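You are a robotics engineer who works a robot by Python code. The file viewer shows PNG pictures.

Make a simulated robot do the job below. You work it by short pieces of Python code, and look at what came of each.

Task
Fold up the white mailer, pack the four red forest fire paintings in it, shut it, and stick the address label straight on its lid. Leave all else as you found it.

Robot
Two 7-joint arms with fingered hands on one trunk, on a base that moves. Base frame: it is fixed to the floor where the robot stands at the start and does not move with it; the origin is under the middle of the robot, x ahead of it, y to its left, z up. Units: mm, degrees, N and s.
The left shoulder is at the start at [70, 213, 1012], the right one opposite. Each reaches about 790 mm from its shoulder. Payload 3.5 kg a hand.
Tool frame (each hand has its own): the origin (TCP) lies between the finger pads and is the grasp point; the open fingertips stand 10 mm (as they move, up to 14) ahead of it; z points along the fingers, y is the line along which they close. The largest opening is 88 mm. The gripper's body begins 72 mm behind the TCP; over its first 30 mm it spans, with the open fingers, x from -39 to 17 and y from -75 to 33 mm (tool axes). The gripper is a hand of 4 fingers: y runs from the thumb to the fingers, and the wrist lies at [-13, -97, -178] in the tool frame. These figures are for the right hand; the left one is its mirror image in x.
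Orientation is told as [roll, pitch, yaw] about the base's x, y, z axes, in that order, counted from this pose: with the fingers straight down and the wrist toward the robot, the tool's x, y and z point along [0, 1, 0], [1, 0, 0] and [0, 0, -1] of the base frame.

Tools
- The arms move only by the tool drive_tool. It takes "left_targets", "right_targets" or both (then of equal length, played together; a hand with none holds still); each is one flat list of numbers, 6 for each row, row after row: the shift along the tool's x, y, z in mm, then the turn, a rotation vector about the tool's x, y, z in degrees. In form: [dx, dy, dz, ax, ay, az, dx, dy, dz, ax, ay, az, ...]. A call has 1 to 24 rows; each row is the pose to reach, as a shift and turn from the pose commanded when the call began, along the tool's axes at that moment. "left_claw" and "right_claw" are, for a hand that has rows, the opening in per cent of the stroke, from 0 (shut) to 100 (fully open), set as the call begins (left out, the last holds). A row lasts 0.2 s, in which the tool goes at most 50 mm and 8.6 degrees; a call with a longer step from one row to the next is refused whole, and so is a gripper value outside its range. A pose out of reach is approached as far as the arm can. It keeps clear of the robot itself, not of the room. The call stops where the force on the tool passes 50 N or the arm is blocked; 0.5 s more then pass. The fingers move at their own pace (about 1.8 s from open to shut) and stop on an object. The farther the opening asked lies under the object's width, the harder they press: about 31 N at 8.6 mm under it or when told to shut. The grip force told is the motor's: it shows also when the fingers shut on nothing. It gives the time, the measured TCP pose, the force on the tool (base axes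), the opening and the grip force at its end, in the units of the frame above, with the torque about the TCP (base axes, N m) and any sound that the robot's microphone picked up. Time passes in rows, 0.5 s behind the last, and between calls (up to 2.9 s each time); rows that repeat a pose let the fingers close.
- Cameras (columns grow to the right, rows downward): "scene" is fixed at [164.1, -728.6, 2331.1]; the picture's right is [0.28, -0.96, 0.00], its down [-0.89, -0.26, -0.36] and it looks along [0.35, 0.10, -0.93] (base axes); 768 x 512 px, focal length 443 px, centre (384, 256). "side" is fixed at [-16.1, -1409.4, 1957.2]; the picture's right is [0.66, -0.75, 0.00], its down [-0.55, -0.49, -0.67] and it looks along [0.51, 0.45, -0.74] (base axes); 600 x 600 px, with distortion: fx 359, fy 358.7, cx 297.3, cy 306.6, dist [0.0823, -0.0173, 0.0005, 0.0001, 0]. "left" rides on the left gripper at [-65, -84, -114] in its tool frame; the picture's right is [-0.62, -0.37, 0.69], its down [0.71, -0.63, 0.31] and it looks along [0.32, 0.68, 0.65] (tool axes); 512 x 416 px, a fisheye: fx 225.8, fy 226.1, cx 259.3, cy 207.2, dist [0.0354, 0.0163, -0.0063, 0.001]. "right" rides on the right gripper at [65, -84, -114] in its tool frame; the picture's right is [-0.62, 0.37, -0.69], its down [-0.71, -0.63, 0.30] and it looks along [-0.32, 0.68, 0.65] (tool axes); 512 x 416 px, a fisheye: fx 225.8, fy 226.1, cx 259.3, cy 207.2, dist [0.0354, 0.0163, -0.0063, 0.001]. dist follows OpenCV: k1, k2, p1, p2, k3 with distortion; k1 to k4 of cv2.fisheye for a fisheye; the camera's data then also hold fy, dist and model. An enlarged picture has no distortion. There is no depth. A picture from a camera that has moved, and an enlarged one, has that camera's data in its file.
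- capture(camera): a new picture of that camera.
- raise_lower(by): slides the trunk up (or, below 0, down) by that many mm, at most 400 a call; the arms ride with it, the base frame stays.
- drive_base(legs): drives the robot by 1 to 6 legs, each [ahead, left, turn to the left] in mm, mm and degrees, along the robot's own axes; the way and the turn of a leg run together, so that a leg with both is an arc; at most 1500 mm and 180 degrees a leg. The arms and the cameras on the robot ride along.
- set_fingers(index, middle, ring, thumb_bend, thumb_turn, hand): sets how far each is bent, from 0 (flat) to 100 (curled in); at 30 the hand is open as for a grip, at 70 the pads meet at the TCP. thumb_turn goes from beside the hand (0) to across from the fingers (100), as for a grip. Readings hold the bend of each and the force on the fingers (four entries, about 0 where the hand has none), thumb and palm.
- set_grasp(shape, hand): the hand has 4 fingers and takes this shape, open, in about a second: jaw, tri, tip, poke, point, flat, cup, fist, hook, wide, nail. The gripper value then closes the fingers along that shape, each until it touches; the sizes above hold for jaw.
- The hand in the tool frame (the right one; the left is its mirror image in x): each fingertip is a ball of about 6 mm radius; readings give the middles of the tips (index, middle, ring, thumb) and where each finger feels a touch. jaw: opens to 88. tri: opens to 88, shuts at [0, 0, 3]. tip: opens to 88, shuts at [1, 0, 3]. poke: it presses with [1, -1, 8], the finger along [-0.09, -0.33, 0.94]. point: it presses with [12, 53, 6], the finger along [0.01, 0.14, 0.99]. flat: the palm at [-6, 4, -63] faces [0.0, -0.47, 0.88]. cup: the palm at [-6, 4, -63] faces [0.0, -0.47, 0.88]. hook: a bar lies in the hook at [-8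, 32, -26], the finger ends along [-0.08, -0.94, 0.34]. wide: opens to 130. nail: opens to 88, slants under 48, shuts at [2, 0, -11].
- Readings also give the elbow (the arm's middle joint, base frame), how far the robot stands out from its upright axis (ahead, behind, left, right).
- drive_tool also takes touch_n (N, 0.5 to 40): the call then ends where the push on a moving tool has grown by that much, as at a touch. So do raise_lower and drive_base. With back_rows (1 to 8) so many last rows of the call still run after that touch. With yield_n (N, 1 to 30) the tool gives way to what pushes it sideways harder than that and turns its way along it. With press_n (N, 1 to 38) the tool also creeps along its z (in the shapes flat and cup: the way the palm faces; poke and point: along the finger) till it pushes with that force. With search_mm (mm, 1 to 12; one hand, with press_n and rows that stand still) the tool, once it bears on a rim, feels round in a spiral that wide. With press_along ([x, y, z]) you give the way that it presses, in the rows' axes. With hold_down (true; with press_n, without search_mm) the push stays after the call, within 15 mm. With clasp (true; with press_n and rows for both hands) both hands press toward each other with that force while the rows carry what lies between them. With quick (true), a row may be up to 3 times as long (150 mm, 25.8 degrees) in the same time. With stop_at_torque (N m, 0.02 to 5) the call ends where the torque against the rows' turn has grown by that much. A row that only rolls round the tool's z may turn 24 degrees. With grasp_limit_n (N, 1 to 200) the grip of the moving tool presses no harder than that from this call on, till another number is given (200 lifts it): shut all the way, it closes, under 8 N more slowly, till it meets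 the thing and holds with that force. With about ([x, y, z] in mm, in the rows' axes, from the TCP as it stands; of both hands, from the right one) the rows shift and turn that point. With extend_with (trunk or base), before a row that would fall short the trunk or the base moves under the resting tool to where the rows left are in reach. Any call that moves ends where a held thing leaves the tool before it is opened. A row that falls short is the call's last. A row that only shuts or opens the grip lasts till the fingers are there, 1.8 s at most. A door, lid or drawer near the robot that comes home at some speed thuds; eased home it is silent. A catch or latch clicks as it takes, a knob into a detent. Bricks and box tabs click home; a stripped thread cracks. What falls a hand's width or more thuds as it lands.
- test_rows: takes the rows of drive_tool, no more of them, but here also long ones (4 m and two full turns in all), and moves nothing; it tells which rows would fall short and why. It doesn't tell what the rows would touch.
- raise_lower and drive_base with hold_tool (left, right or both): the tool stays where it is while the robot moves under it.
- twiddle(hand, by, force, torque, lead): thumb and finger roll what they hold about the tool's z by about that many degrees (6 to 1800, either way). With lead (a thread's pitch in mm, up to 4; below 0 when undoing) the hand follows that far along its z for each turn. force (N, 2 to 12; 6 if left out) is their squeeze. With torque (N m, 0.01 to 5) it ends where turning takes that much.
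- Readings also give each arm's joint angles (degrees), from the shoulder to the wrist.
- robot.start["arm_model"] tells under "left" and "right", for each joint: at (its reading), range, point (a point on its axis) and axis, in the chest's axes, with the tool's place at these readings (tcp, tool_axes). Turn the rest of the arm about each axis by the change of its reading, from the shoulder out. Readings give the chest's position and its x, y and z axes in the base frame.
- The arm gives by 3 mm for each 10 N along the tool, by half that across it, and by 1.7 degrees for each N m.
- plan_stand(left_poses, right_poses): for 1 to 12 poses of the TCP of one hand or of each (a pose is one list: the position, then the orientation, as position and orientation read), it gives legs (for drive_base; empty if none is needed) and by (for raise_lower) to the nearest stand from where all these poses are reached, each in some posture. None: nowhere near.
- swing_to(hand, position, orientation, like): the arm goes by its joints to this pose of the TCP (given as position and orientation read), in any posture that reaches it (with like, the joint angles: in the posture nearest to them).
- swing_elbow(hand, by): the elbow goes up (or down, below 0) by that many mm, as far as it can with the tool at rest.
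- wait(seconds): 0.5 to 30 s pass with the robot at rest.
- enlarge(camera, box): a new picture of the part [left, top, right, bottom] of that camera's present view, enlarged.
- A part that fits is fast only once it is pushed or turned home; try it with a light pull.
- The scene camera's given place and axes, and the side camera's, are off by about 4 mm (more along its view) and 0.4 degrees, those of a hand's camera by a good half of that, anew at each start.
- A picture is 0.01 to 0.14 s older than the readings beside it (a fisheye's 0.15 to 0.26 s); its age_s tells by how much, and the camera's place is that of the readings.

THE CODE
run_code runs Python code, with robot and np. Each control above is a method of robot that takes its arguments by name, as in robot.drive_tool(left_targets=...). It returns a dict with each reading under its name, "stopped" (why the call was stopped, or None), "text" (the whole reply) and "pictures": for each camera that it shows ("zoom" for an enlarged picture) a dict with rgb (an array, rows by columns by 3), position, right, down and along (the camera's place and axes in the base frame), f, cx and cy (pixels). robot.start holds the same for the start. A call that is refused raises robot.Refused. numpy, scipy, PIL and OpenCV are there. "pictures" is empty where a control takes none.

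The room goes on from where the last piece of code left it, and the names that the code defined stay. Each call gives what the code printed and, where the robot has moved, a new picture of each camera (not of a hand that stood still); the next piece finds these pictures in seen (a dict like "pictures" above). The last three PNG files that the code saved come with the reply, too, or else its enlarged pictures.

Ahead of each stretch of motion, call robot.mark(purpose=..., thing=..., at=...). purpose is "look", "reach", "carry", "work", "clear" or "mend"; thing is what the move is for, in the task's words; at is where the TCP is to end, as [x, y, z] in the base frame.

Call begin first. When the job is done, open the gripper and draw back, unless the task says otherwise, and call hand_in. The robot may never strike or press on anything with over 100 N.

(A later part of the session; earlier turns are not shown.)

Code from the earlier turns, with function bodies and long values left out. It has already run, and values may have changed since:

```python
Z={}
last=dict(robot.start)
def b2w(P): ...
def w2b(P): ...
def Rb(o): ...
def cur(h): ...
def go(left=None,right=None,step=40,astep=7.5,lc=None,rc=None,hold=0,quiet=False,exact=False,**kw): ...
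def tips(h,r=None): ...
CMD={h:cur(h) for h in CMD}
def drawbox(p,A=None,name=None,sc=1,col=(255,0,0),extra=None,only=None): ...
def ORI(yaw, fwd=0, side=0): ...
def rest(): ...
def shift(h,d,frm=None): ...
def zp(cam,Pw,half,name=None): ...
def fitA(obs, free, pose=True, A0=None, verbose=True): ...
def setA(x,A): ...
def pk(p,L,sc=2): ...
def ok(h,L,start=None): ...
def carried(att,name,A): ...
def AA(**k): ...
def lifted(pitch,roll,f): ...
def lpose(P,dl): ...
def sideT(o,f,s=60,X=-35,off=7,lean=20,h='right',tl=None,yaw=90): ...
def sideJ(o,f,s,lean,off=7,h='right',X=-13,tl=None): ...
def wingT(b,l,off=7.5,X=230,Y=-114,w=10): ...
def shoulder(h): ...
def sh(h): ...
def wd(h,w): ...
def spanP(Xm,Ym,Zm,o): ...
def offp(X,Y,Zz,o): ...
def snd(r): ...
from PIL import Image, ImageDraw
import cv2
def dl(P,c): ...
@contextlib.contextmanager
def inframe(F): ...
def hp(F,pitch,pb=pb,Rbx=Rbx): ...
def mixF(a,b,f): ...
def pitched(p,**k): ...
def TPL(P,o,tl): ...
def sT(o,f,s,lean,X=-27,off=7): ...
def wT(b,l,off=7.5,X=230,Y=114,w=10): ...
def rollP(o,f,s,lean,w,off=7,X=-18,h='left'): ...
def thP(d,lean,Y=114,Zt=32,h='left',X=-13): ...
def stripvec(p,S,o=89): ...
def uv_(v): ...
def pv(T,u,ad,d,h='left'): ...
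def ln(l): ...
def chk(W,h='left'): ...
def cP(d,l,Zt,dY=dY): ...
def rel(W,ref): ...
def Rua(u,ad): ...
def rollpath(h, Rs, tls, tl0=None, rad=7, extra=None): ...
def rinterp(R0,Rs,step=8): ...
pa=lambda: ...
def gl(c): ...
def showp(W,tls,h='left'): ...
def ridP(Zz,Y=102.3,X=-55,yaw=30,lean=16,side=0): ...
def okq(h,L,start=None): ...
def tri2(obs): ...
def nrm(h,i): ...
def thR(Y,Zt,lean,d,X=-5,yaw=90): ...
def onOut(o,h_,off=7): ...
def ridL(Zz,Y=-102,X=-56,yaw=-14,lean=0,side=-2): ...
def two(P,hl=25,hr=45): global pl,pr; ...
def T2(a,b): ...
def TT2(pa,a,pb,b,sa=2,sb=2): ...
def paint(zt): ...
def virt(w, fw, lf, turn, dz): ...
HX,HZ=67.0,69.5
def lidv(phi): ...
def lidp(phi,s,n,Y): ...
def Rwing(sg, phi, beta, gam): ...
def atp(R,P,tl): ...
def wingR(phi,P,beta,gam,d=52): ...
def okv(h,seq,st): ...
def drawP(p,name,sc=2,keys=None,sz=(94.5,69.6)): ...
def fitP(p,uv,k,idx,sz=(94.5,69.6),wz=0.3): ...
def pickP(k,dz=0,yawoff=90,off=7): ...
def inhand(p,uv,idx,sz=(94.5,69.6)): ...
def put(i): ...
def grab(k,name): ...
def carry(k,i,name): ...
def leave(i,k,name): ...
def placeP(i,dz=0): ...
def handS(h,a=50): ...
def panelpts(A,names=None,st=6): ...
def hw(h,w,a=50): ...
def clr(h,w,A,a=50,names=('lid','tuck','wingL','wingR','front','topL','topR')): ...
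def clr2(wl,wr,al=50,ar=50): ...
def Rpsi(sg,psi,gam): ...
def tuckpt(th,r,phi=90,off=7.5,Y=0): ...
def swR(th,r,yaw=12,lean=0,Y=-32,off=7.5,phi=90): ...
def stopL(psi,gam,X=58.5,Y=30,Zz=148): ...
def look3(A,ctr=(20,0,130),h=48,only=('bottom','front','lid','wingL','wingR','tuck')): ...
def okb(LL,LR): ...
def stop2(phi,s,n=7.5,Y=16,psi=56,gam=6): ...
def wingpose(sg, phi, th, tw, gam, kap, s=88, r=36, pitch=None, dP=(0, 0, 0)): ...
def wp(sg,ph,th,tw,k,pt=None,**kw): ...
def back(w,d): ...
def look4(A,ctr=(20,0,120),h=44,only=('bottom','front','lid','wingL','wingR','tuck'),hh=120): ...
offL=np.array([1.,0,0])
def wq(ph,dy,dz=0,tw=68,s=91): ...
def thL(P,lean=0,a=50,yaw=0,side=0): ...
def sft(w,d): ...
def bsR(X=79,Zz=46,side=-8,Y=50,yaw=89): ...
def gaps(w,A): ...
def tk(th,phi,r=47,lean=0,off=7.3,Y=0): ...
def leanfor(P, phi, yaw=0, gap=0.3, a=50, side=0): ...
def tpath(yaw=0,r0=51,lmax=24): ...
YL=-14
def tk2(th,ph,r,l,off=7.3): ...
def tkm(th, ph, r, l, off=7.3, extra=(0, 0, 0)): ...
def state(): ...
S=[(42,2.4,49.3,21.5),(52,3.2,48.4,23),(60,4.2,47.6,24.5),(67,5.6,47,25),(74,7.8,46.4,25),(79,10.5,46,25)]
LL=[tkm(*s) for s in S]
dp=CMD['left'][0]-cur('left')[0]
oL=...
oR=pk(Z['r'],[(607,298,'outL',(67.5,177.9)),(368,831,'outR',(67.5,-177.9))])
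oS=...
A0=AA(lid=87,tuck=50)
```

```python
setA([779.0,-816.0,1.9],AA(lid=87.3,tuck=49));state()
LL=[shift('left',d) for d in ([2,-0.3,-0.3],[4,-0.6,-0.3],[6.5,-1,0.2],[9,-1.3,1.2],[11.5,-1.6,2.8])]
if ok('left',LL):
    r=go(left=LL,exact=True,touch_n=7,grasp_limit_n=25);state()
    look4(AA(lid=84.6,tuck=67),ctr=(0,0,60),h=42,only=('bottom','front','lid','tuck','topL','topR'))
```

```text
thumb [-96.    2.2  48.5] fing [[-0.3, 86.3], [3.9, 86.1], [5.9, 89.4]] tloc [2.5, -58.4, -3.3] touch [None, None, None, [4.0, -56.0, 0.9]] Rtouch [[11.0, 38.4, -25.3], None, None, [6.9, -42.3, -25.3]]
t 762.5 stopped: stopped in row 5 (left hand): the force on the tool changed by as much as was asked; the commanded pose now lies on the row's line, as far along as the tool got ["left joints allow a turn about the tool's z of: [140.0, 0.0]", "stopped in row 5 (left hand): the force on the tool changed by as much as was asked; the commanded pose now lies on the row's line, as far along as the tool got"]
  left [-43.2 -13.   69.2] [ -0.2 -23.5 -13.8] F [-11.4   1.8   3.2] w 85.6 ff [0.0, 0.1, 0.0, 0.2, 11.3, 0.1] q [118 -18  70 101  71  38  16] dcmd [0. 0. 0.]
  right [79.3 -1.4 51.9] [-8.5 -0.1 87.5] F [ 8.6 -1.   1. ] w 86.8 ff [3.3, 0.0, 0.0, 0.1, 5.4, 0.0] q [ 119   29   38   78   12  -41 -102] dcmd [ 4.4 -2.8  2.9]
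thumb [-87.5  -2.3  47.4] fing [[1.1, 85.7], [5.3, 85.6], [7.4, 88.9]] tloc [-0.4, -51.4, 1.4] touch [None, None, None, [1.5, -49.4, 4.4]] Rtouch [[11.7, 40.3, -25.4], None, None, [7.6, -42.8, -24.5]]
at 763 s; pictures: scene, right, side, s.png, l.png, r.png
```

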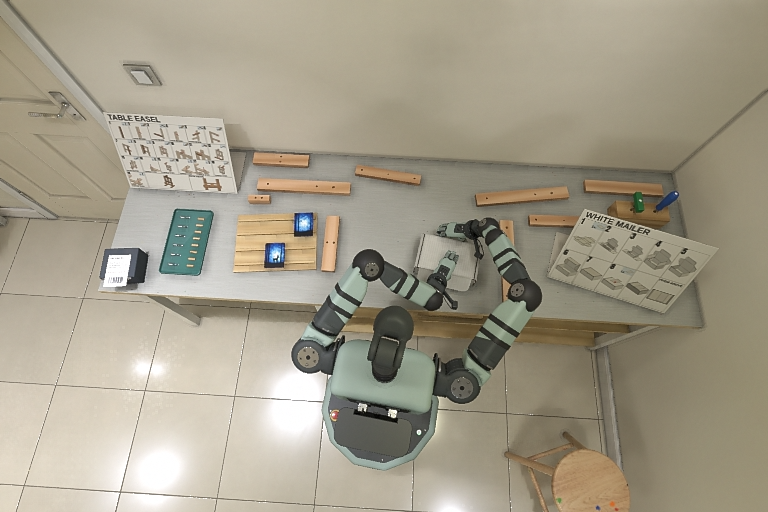

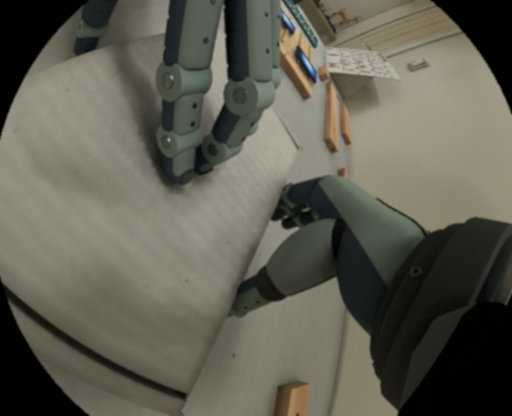

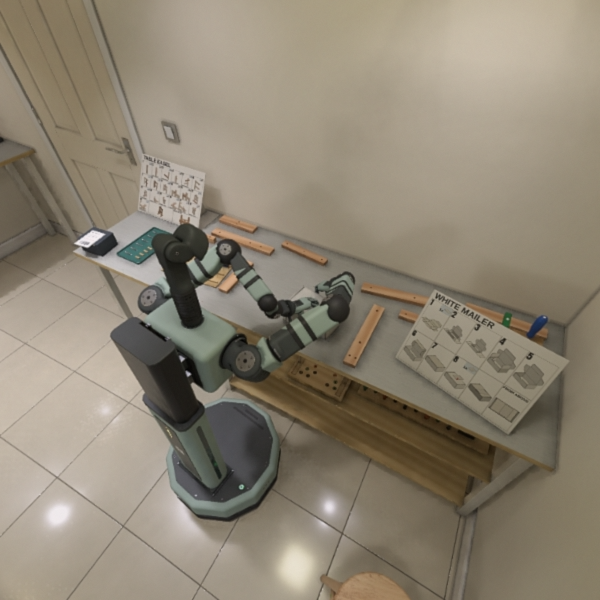

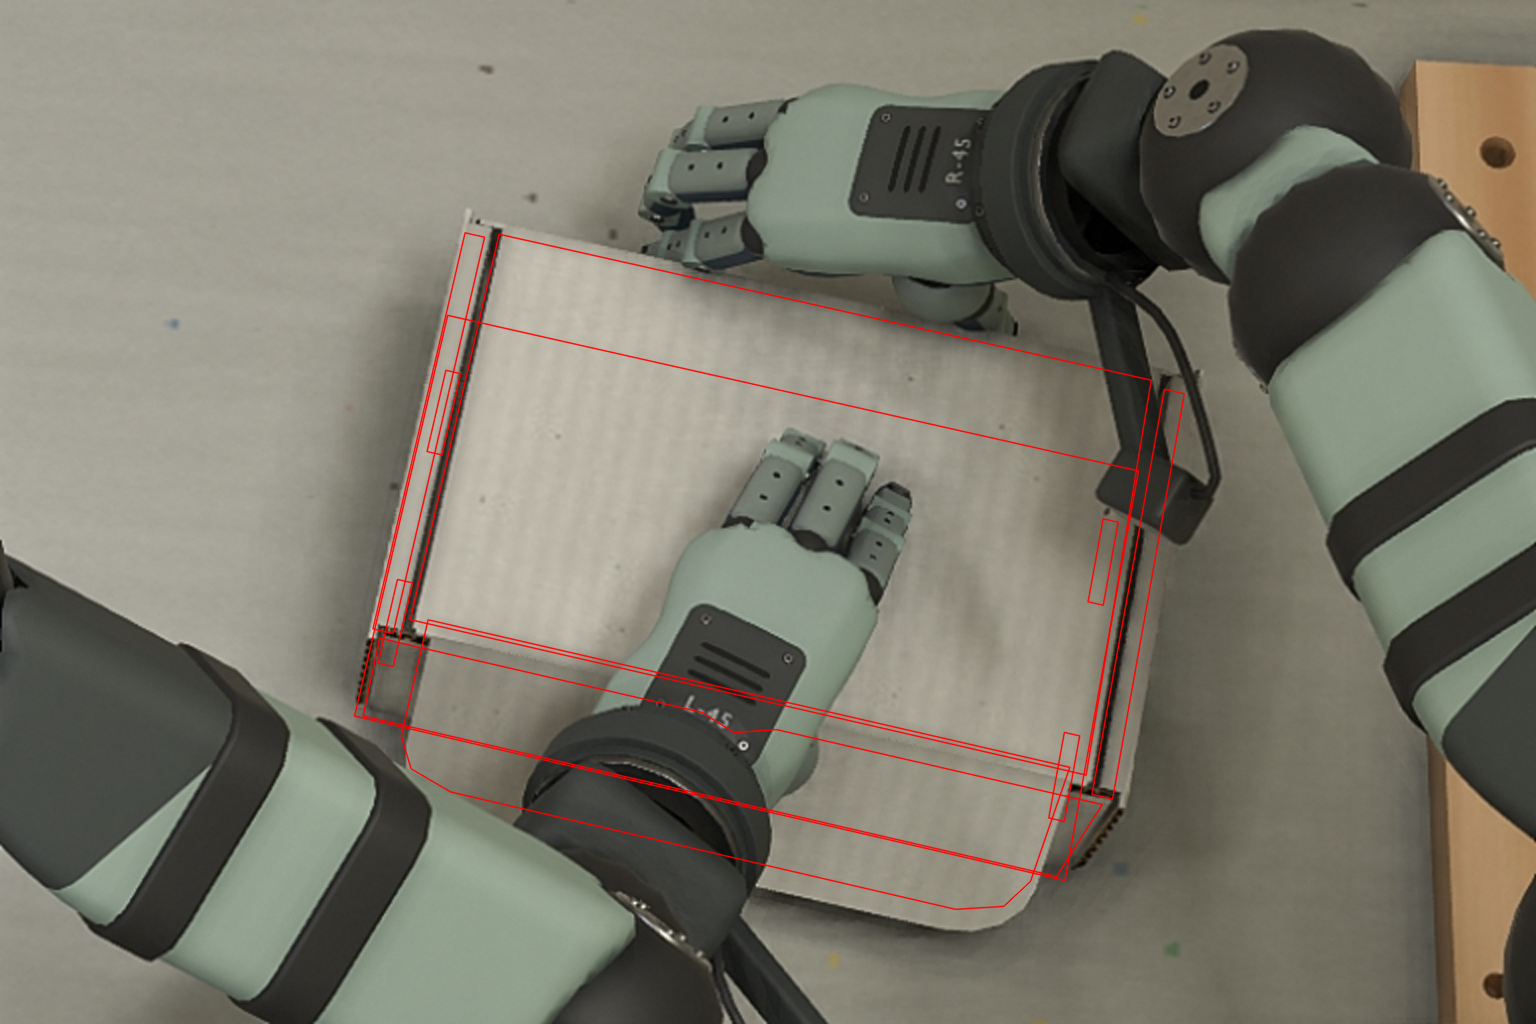

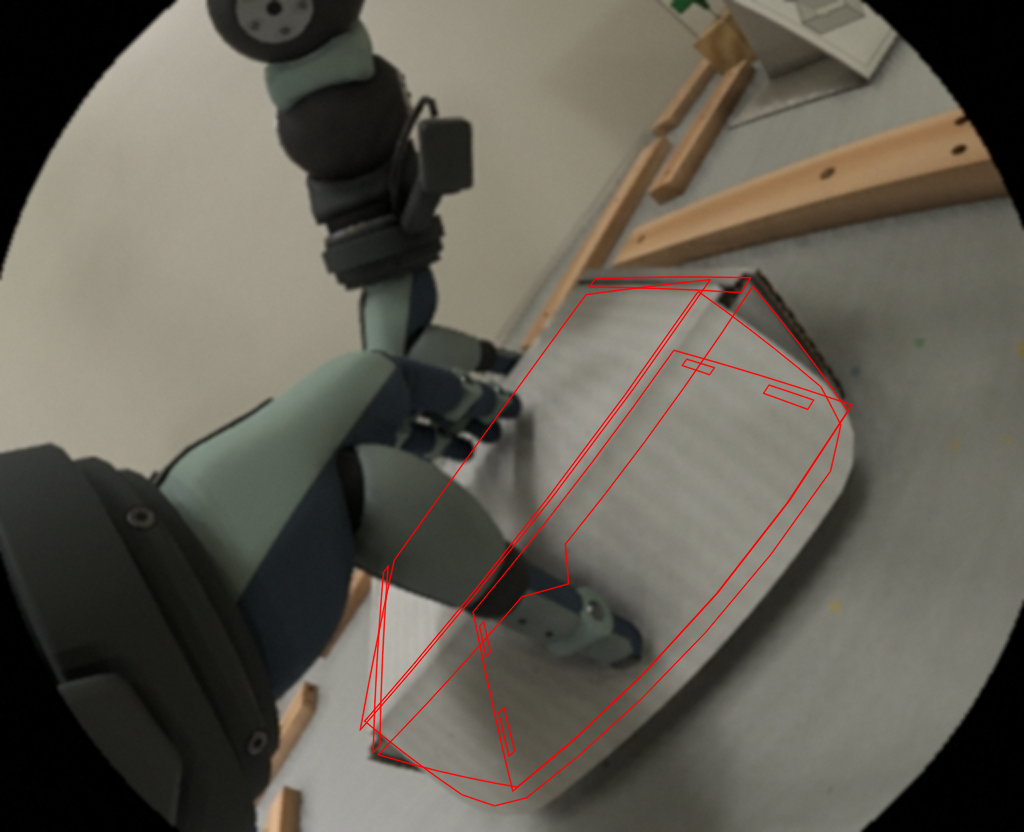

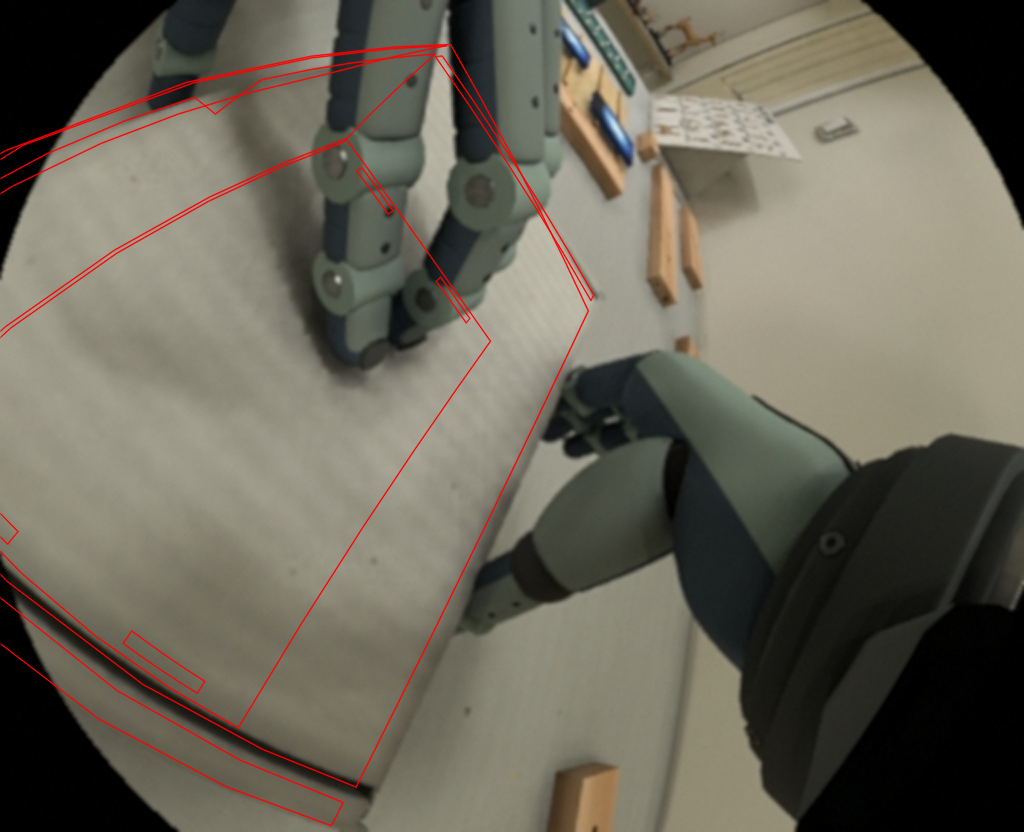

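```python
LL=[shift('left',d) for d in ([0.3,0,2],[0.9,0,4],[1.7,0,6],[2.7,0,8])]
if ok('left',LL):
    r=go(left=LL,exact=True,touch_n=8,hold=2);state()
    look4(AA(lid=83.5,tuck=70),ctr=(0,0,60),h=42,only=('bottom','front','lid','tuck','topL','topR'))
```

```text
t 763.9 stopped: None ["left joints allow a turn about the tool's z of: [140.0, 0.0]"]
  left [-40.5 -11.8  74.8] [ -0.7 -24.  -13.4] F [-10.    1.1   1.7] w 87.6 ff [0.0, 0.0, 0.1, 0.0, 8.9, 0.0] q [118 -17  70 101  71  38  16] dcmd [-0.1  1.2 -2.4]
  right [79.8 -1.1 51.5] [-8.3 -0.2 87.4] F [9.2 0.7 0.1] w 82.2 ff [4.4, 0.0, 0.0, 0.0, 5.2, 0.1] q [ 119   29   38   78   12  -41 -102] dcmd [ 4.9 -2.5  2.5]
thumb [-84.   -2.1  53.2] fing [[3.7, 91.8], [7.9, 91.5], [9.9, 94.7]] tloc [-0.9, -50.4, 1.2] touch [None, None, None, [-0.2, -48.5, 4.1]] Rtouch [[10.8, 38.1, -24.7], None, None, [6.7, -42.7, -24.4]]
at 764 s; pictures: scene, right, left, side, s.png, l.png, r.png
```

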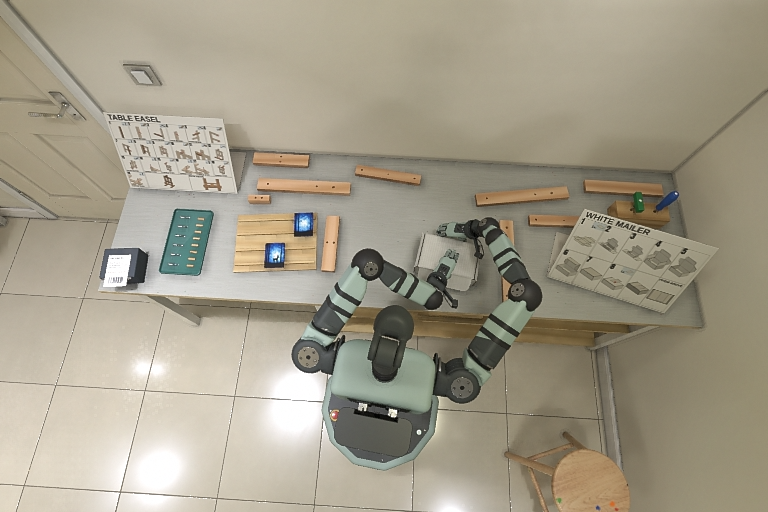

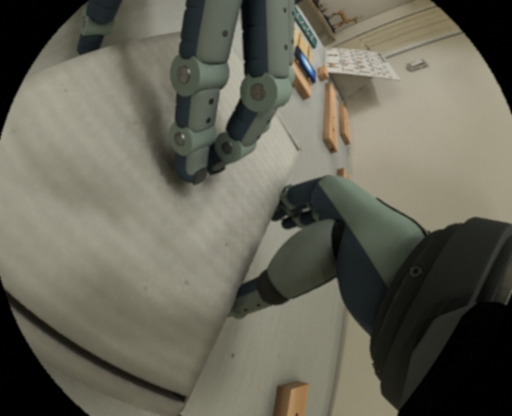

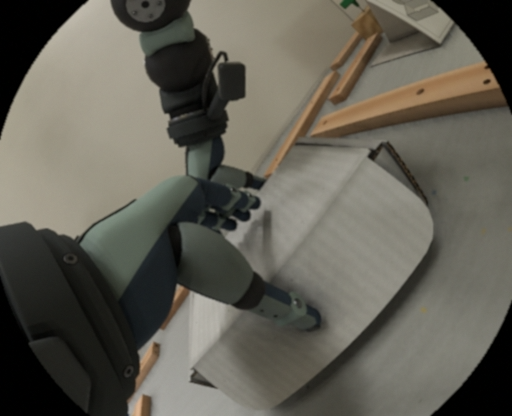

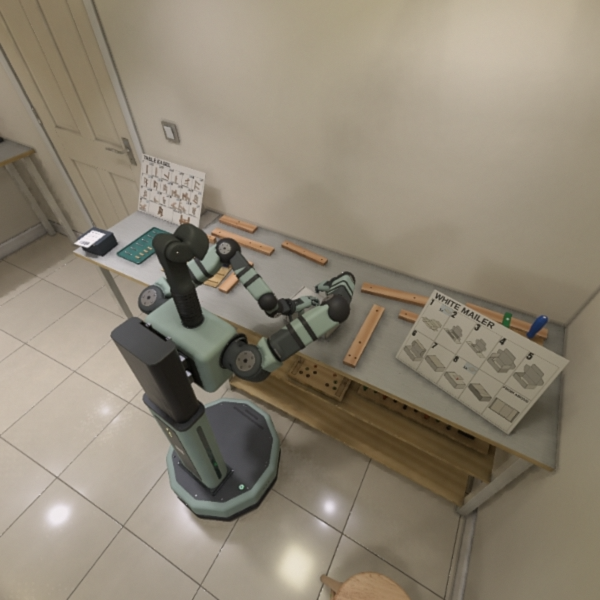

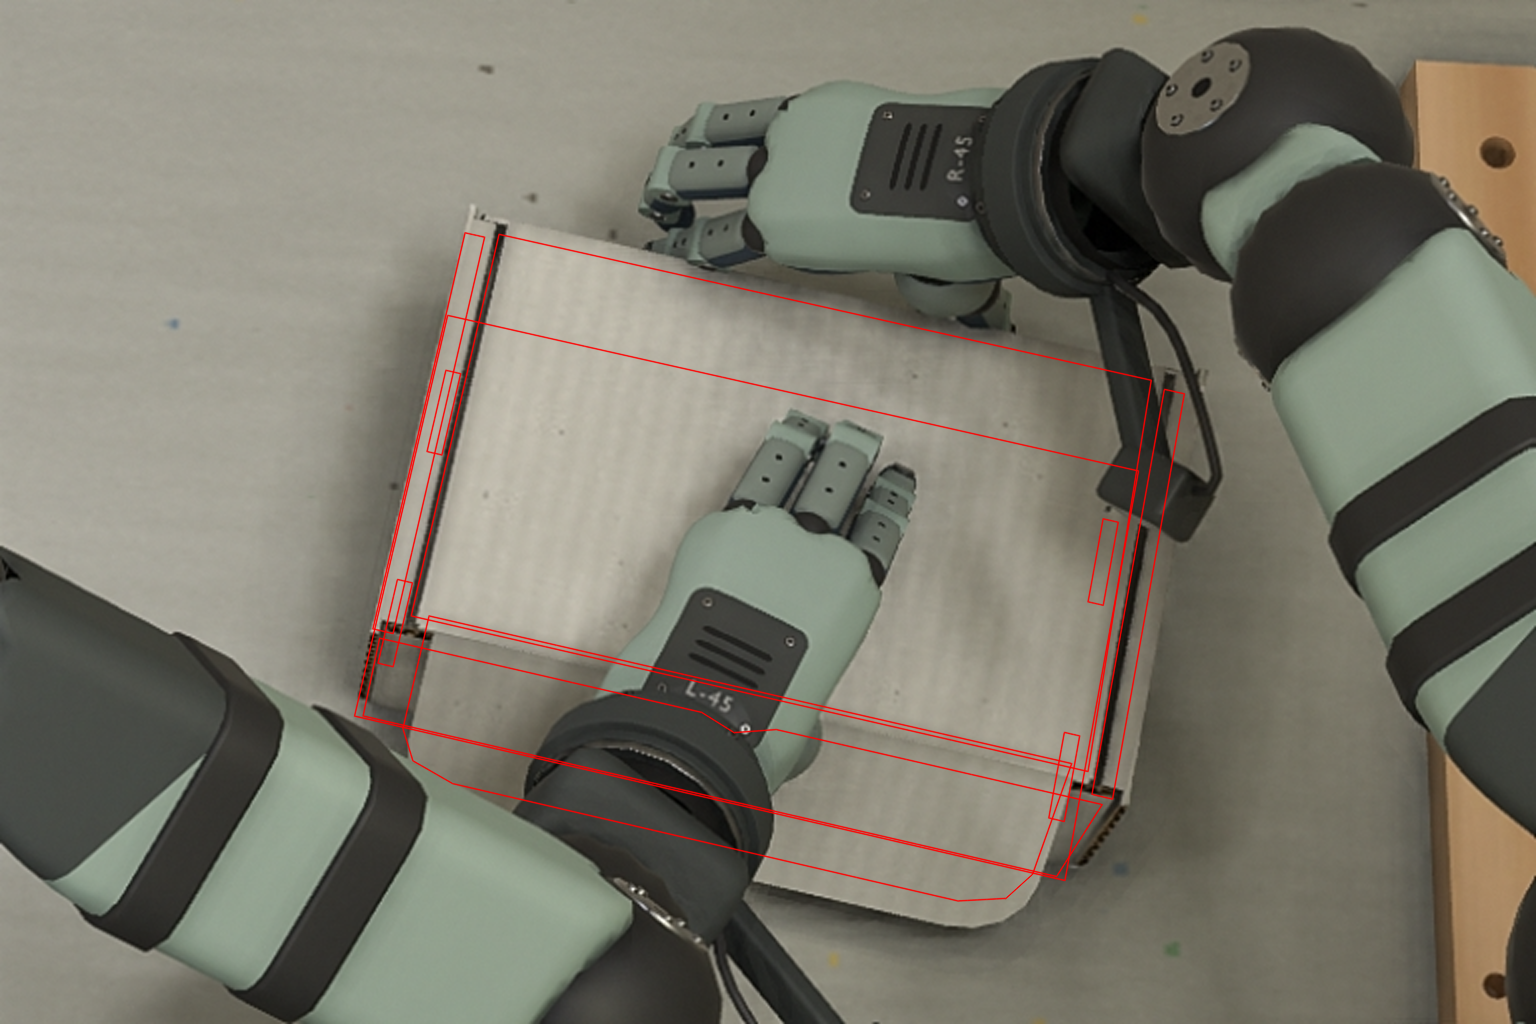

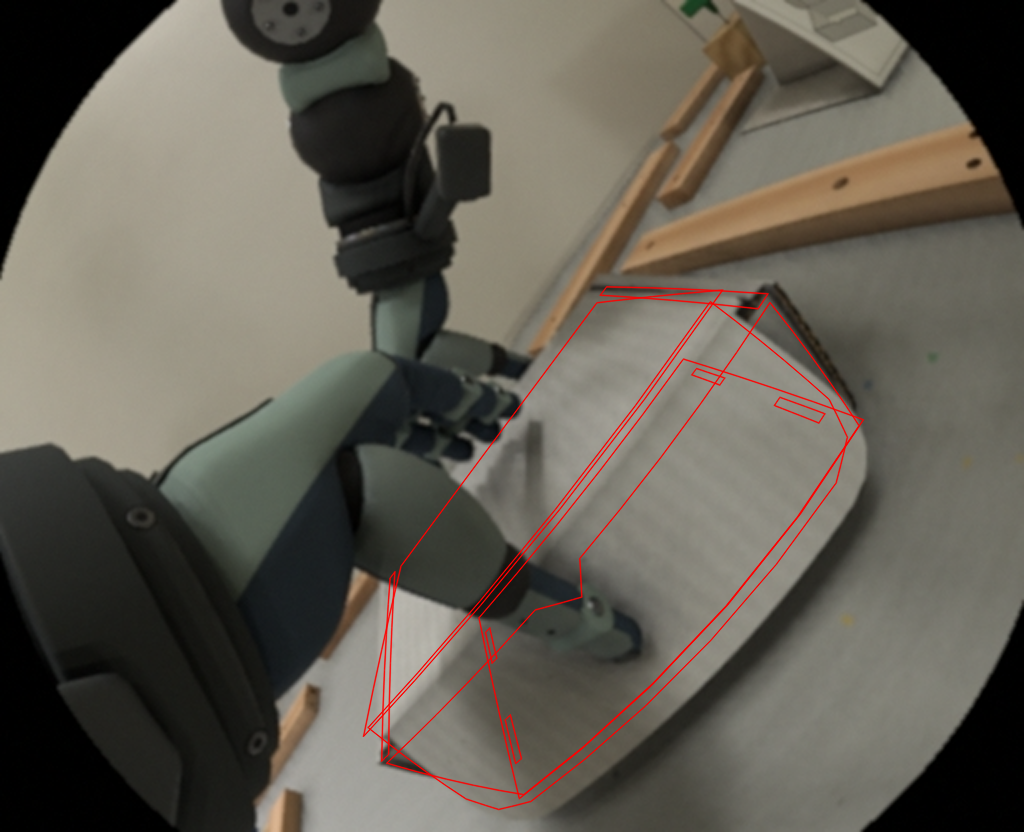

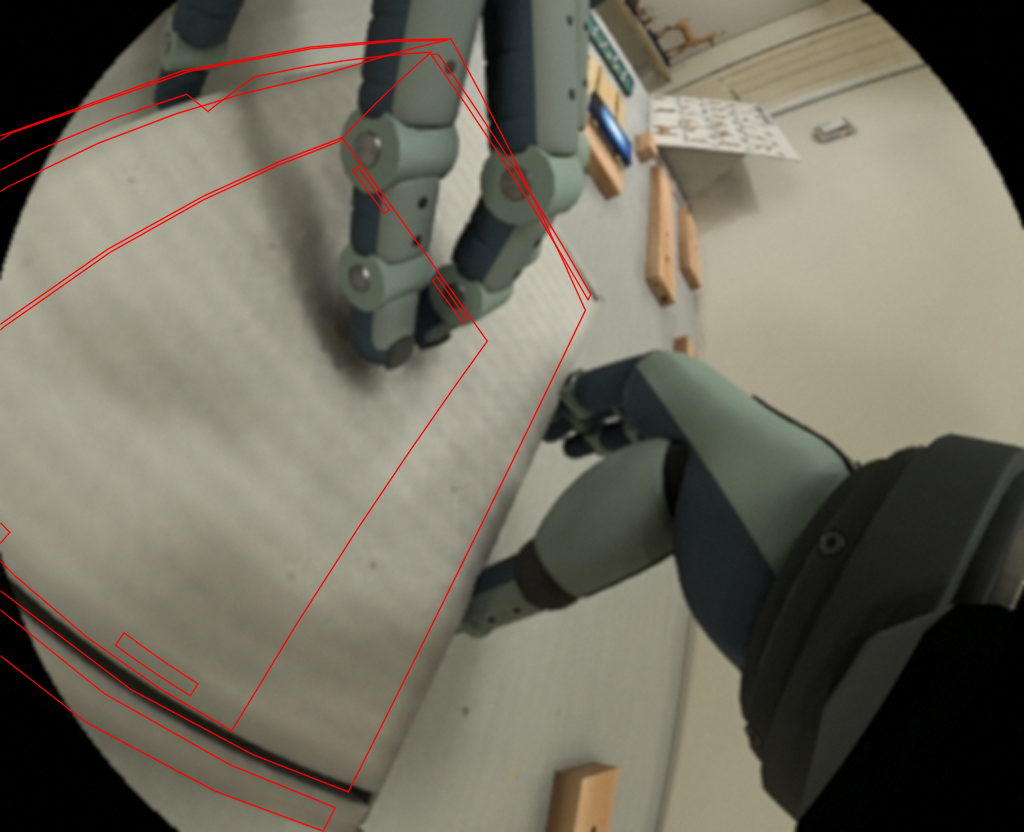

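```python
def thP(P,l=24,yaw=None,tloc=(-0.3,-50.5,1.3)): return atp(Rb(ORI(YL if yaw is None else yaw,l,0)),np.array(P,float)-offL,tloc)
LL=[thP(p) for p in ([-89,-1,53],[-96,0,53.5],[-104,0,56],[-112,0,61],[-120,0,68],[-127,0,77],[-133,0,86],[-136,0,93])]
print(okq('left',LL))
for w,(th,ph) in zip(LL,[(55,2),(45,2),(35,2),(28,3),(27,6),(27,10),(27,15),(27,18)]):
    print(clr('left',w,AA(lid=90-ph,tuck=th)))
if ok('left',LL):
    robot.mark(purpose='mend',thing='white mailer (tuck flap wedged on the rim: go to its free edge)',at=LL[-1][0].tolist())
    r=go(left=LL,exact=True,hold=1);rest();state()
    look4(AA(lid=72,tuck=27),ctr=(0,0,60),h=42,only=('bottom','front','lid','tuck','topL','topR'))
```

```text
left hand would fall short: row 8 (row 8: the arm would meet the robot's body; short by 8.0 mm and 0.0 degrees; the last pose is in reach with the trunk moved by -50.0 mm; with extend_with the robot looks for a place from which the rows are in reach)
{'lid': (14, 9), 'tuck': (0, 39), 'front': (14, 39)}
{'lid': (14, 9), 'tuck': (0, 39)}
{'tuck': (0, 39)}
{'tuck': (0, 39)}
{'tuck': (-1, 39)}
{'tuck': (-2, 39)}
{'tuck': (5, 39)}
{'tuck': (9, 40)}
left left hand would fall short: row 8 (row 8: the arm would meet the robot's body; short by 8.0 mm and 0.0 degrees; the last pose is in reach with the trunk moved by -50.0 mm; with extend_with the robot looks for a place from which the rows are in reach)
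at 764 s; pictures: scene, side
```

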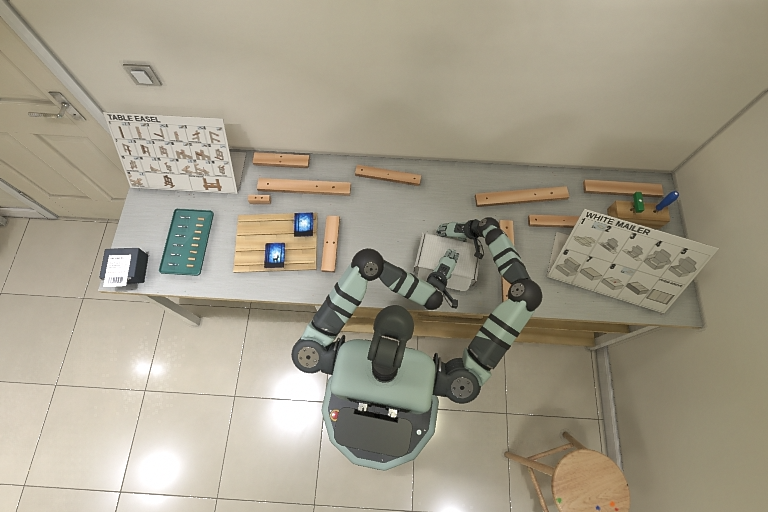

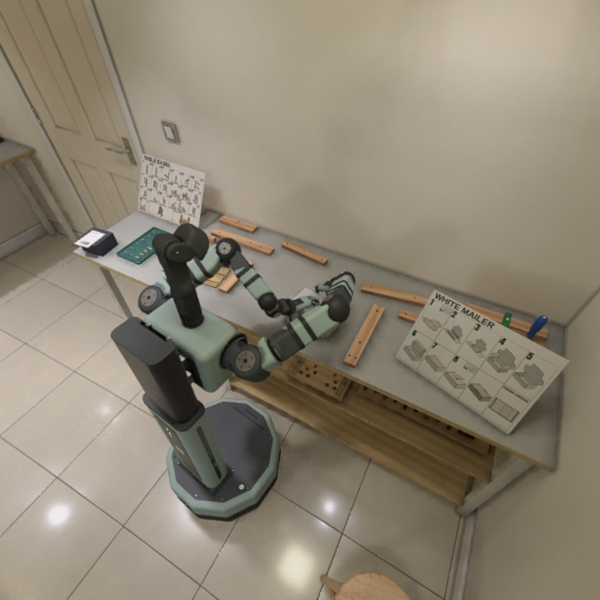

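```python
pts=([-89,-1,53],[-96,0,53.5],[-104,0,56],[-112,0,61],[-120,0,68],[-127,0,77],[-132,0,85],[-135,0,92])
for ye in (-20,-24,-28):
    LL=[thP(p,24-1.5*k/7,YL+(ye-YL)*k/7) for k,p in enumerate(pts)]
    t=okq('left',LL+[thP([-137,0,104],22.5,ye),thP([-100,0,90],24,ye),thP([-66,0,75],26,ye)]);print(ye,t)
    if 'every row' in t: break
if 'every row' in t:
    YE=ye
    robot.mark(purpose='mend',thing='white mailer (tuck flap wedged on the rim: go to its free edge)',at=LL[-1][0].tolist())
    r=go(left=LL,exact=True,hold=1);rest();state()
    look4(AA(lid=72,tuck=27),ctr=(0,0,60),h=42,only=('bottom','front','lid','tuck','topL','topR'))
```

```text
-20 every row is in reach
t 766.2 stopped: None ["left joints allow a turn about the tool's z of: [140.0, 0.0]"]
  left [-88.1 -14.5 110.4] [  0.2 -24.  -20. ] F [-0.1  0.6  0.5] w 82.9 ff [0.1, 0.1, 0.1, 0.0, 0.0, 0.0] q [128 -16  75 113  72  34  21] dcmd [ 4.4  1.  -2.1]
  right [76.7 -0.6 50. ] [-8.3 -0.1 87.6] F [0.2 1.1 0.9] w 86.5 ff [0.0, 0.0, 0.1, 0.0, 0.5, 0.0] q [ 120   29   38   79   12  -40 -102] dcmd [ 1.9 -2.   1. ]
thumb [-129.7    1.    89.2] fing [[-46.0, 127.3], [-40.4, 127.3], [-37.0, 130.8]] tloc [-0.1, -49.8, 0.8] touch [None, None, None, [-0.2, -48.5, 4.1]] Rtouch [None, None, None, [8.6, -43.1, -20.5]]
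at 766 s; pictures: scene, right, left, side, s.png, l.png, r.png
```

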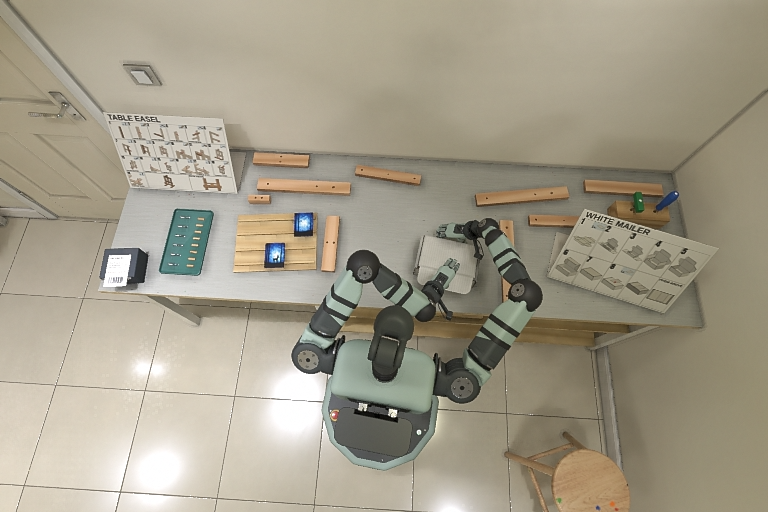

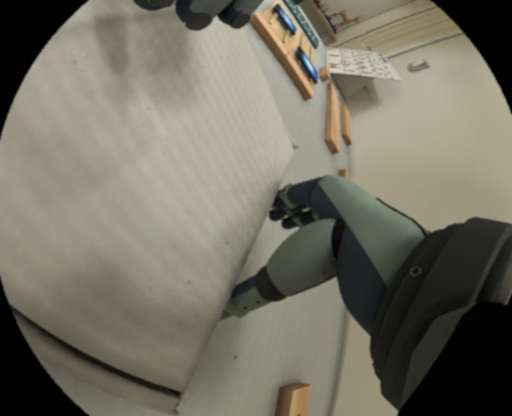

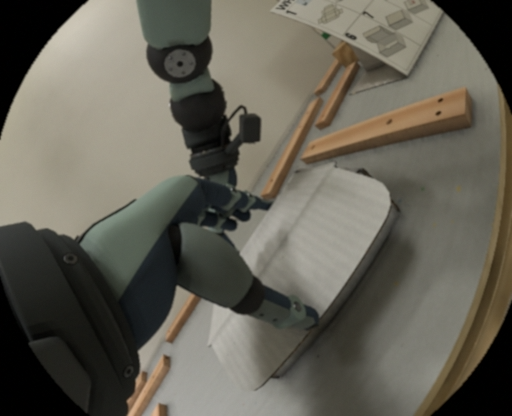

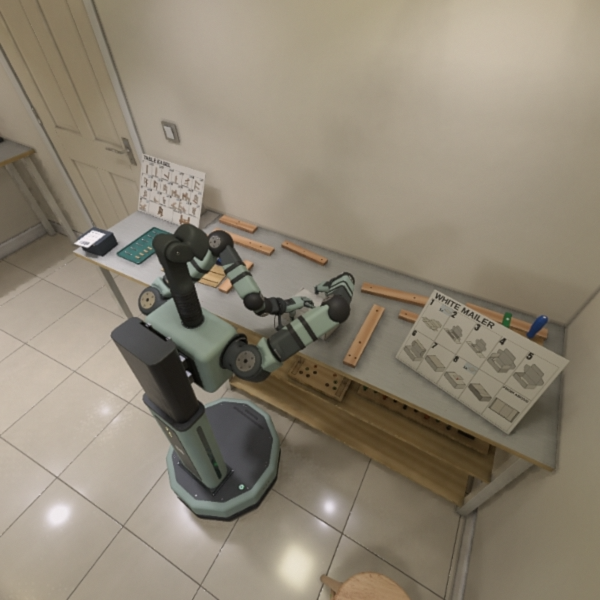

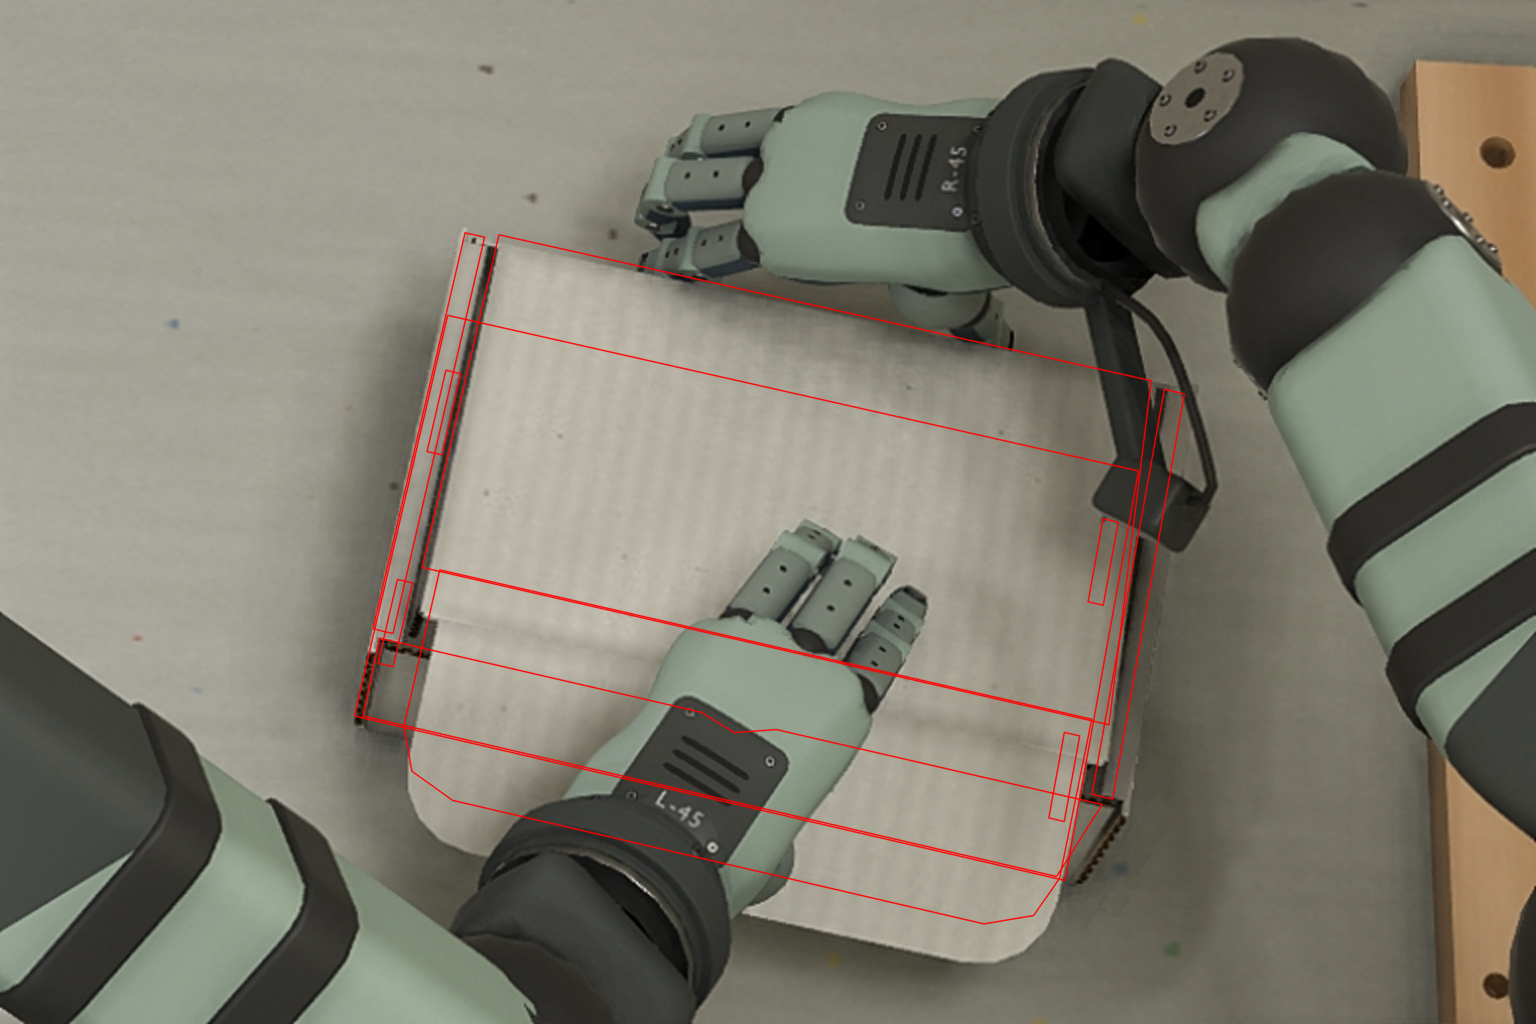

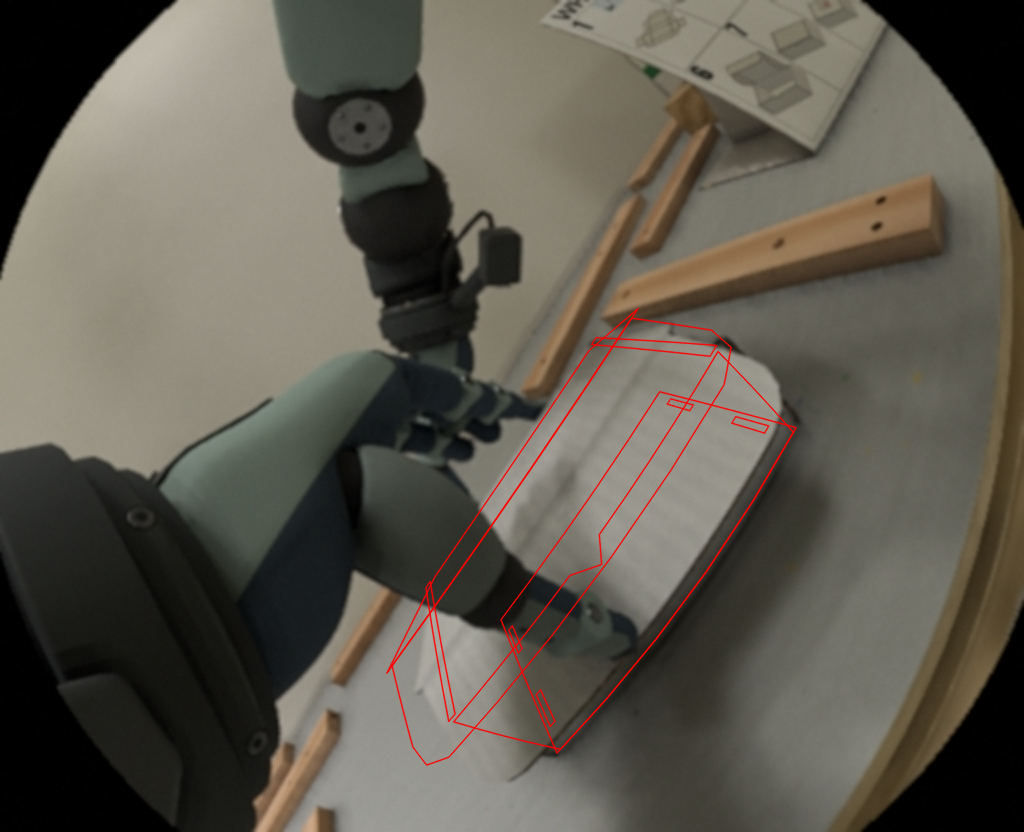

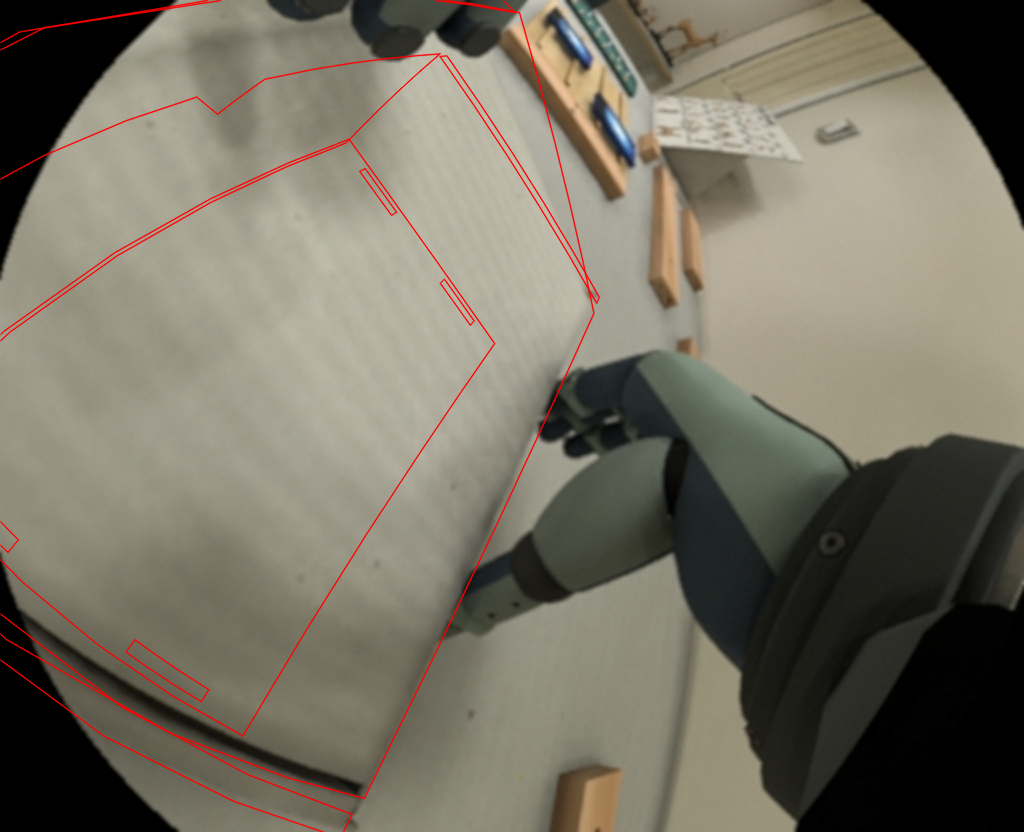

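```python
oL=pk(Z['l'],[(416,689,'lid',(265.7,97.6)),(671,325,'lid',(265.7,-97.6)),(512,780,'tuck',(328.8,74.9)),(782,410,'tuck',(328.8,-74.9)),(799,420,'outR',(-67.5,-107.5)),(556,755,'outL',(-67.5,107.5))])
oR=pk(Z['r'],[(597,293,'outL',(67.5,177.9)),(356,827,'outR',(67.5,-177.9))])
oS=pk(Z['s'],[(463,229,'outL',(67.5,177.9)),(1130,808,'outR',(-67.5,-177.9)),(369,651,'outL',(-67.5,177.9)),(1197,385,'outR',(67.5,-177.9)),(985,962,'tuck',(328.8,-74.9)),(356,724,'outL',(-67.5,107.5)),(1080,886,'outR',(-67.5,-107.5)),(420,614,'lid',(265.7,97.6)),(1104,766,'lid',(265.7,-97.6))])
A0=AA(lid=80,tuck=30)
xl,Al=fitA(oL,['lid','tuck'],A0=A0);fitA(oS,['lid','tuck'],A0=A0);fitA(oR,[],A0=A0);x,A=fitA(oL+oR+oS,['lid','tuck'],A0=A0)
setA(xl,Al);print('tip',tuckpt(Al['tuck'],63.1,90-Al['lid'],0));state()
drawbox(Z['l'],Al,'l.png',2,only=('front','lid','tuck','topL','topR'))
```

```text
pose [ 776.3 -818.2    3.1] angles {'lid': 78.6, 'tuck': 26.8} 
res [ 1.5  1.  -0.1 -0.8 -0.2 -1.8 -2.2  0.9  0.6  2.4  6.1 -0.1]
pose [ 777.8 -818.5    2.5] angles {'lid': 80.8, 'tuck': 13.6} 
res [ 3.5  0.3 -3.4  0.8  3.9 -0.6 -2.4 -0.7 -0.3 -0.2  2.8  1.4 -2.8 -0.4  0.6  0.4 -0.3 -0.3]
pose [ 775.6 -815.1    2.9] angles {} 
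res [ 1.1 -0.6 -0.1  0.4]
pose [ 776.7 -817.7    3. ] angles {'lid': 79.0, 'tuck': 26.0} 
res [ 1.9  1.4  0.   0.1 -0.5 -1.5 -2.4  1.5  0.2  2.9  5.5 -0.   0.9  1.3 -0.3  3.3  1.7  1.8 -3.7  0.9  3.3  1.3 -3.9 -0.9 -0.9 -0.4  2.2  3.2 -3.1 -0.3  0.4  0.1  0.3 -2.2]
tip [-121.4    0.    78.3]
thumb [-126.8    5.8   89.2] fing [[-43.9, 127.3], [-38.1, 127.3], [-34.3, 130.8]] tloc [-0.1, -49.8, 0.8] touch [None, None, None, [-0.2, -48.5, 4.1]] Rtouch [None, None, None, [8.6, -43.1, -20.5]]
at 766 s; pictures: l.png
```

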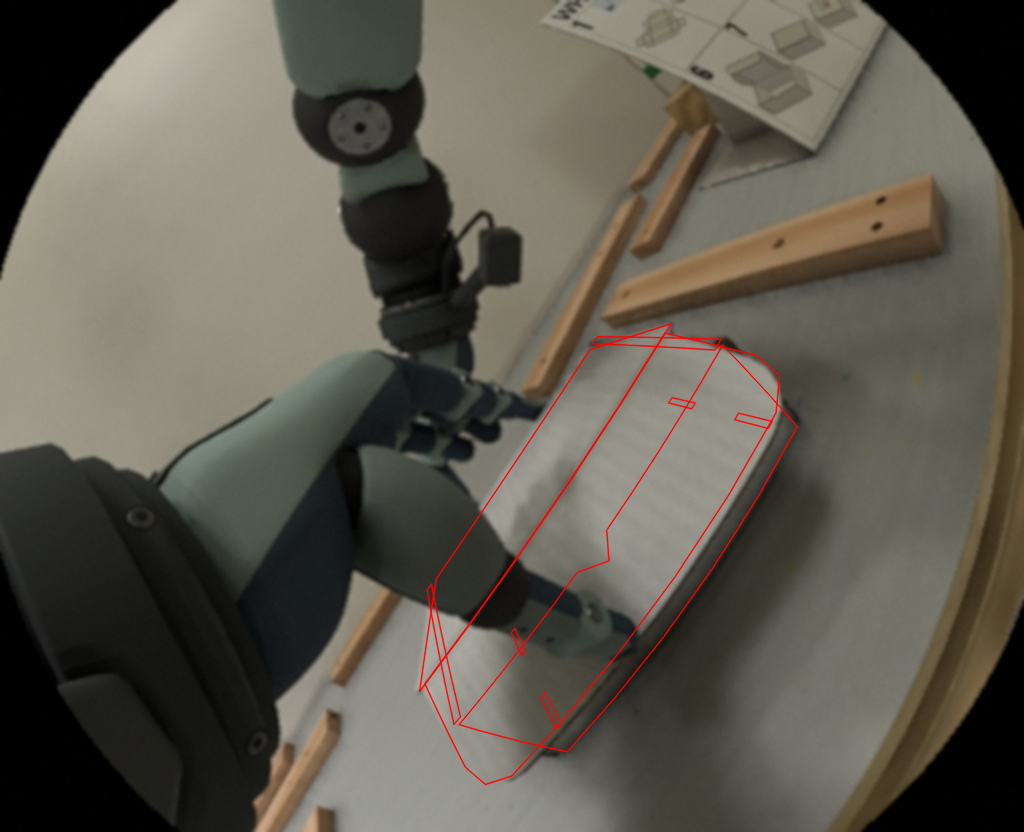

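```python
setA([776.4,-817.8,2.9],AA(lid=79,tuck=28))
def fromtip(E):
    d=np.array([HX-E[0],E[1]-HZ]);D=np.hypot(*d);th=np.degrees(np.arccos(np.clip((D*D-130.1**2-63.1**2)/(2*130.1*63.1),-1,1)))
    be=np.degrees(np.arctan2(63.1*np.sin(np.radians(th)),130.1+63.1*np.cos(np.radians(th))))
    return th,np.degrees(np.arctan2(d[1],d[0]))+be
wB=CMD['right']
EP=[(-127.5,70,24),(-122,70,24),(-116,70.5,24.5),(-110,71.5,26),(-103,72.5,27.5),(-96,73.5,28.5),(-88,75,29),(-80,76,29),(-73,76.3,28.5),(-66.5,76,28)]
WP=[]
for X,Zz,l in EP:
    E=(X+6.3-6*np.tan(np.radians(l-21)),Zz+6.3);th,ph=fromtip(E);w=thP([X,0,Zz],l,-20);WP.append(w)
    print(X,round(th),round(ph,1),clr('left',w,AA(lid=90-ph,tuck=th),names=('lid','tuck','front')),clr2(w,wB))
pre=[thP([-132,3,84],24,-20),thP([-134,1,76],24,-20),thP([-132,0,70.5],24,-20)]
print(okq('left',pre+WP))
```

```text
-127.5 27 10.7 {'lid': (12, 0), 'tuck': (-1, 40)} 41
-122 40 14.8 {'lid': (6, 0), 'tuck': (-1, 40)} 39
-116 50 18.2 {'lid': (2, 0), 'tuck': (-1, 40)} 36
-110 59 21.1 {'lid': (2, 0), 'tuck': (-1, 40)} 34
-103 68 24.0 {'lid': (2, 0), 'tuck': (-1, 40)} 31
-96 76 26.6 {'lid': (3, 0), 'tuck': (-1, 40)} 30
-88 84 29.3 {'lid': (4, 0), 'tuck': (-1, 40)} 28
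-80 92 31.5 {'lid': (5, 0), 'tuck': (-1, 40), 'front': (10, 39)} 28
-73 99 33.0 {'lid': (7, 0), 'tuck': (-1, 40), 'front': (6, 39)} 28
-66.5 105 33.9 {'lid': (8, 0), 'tuck': (-1, 40), 'front': (5, 39)} 21
every row is in reach
at 766 s; pictures: scene, side
```

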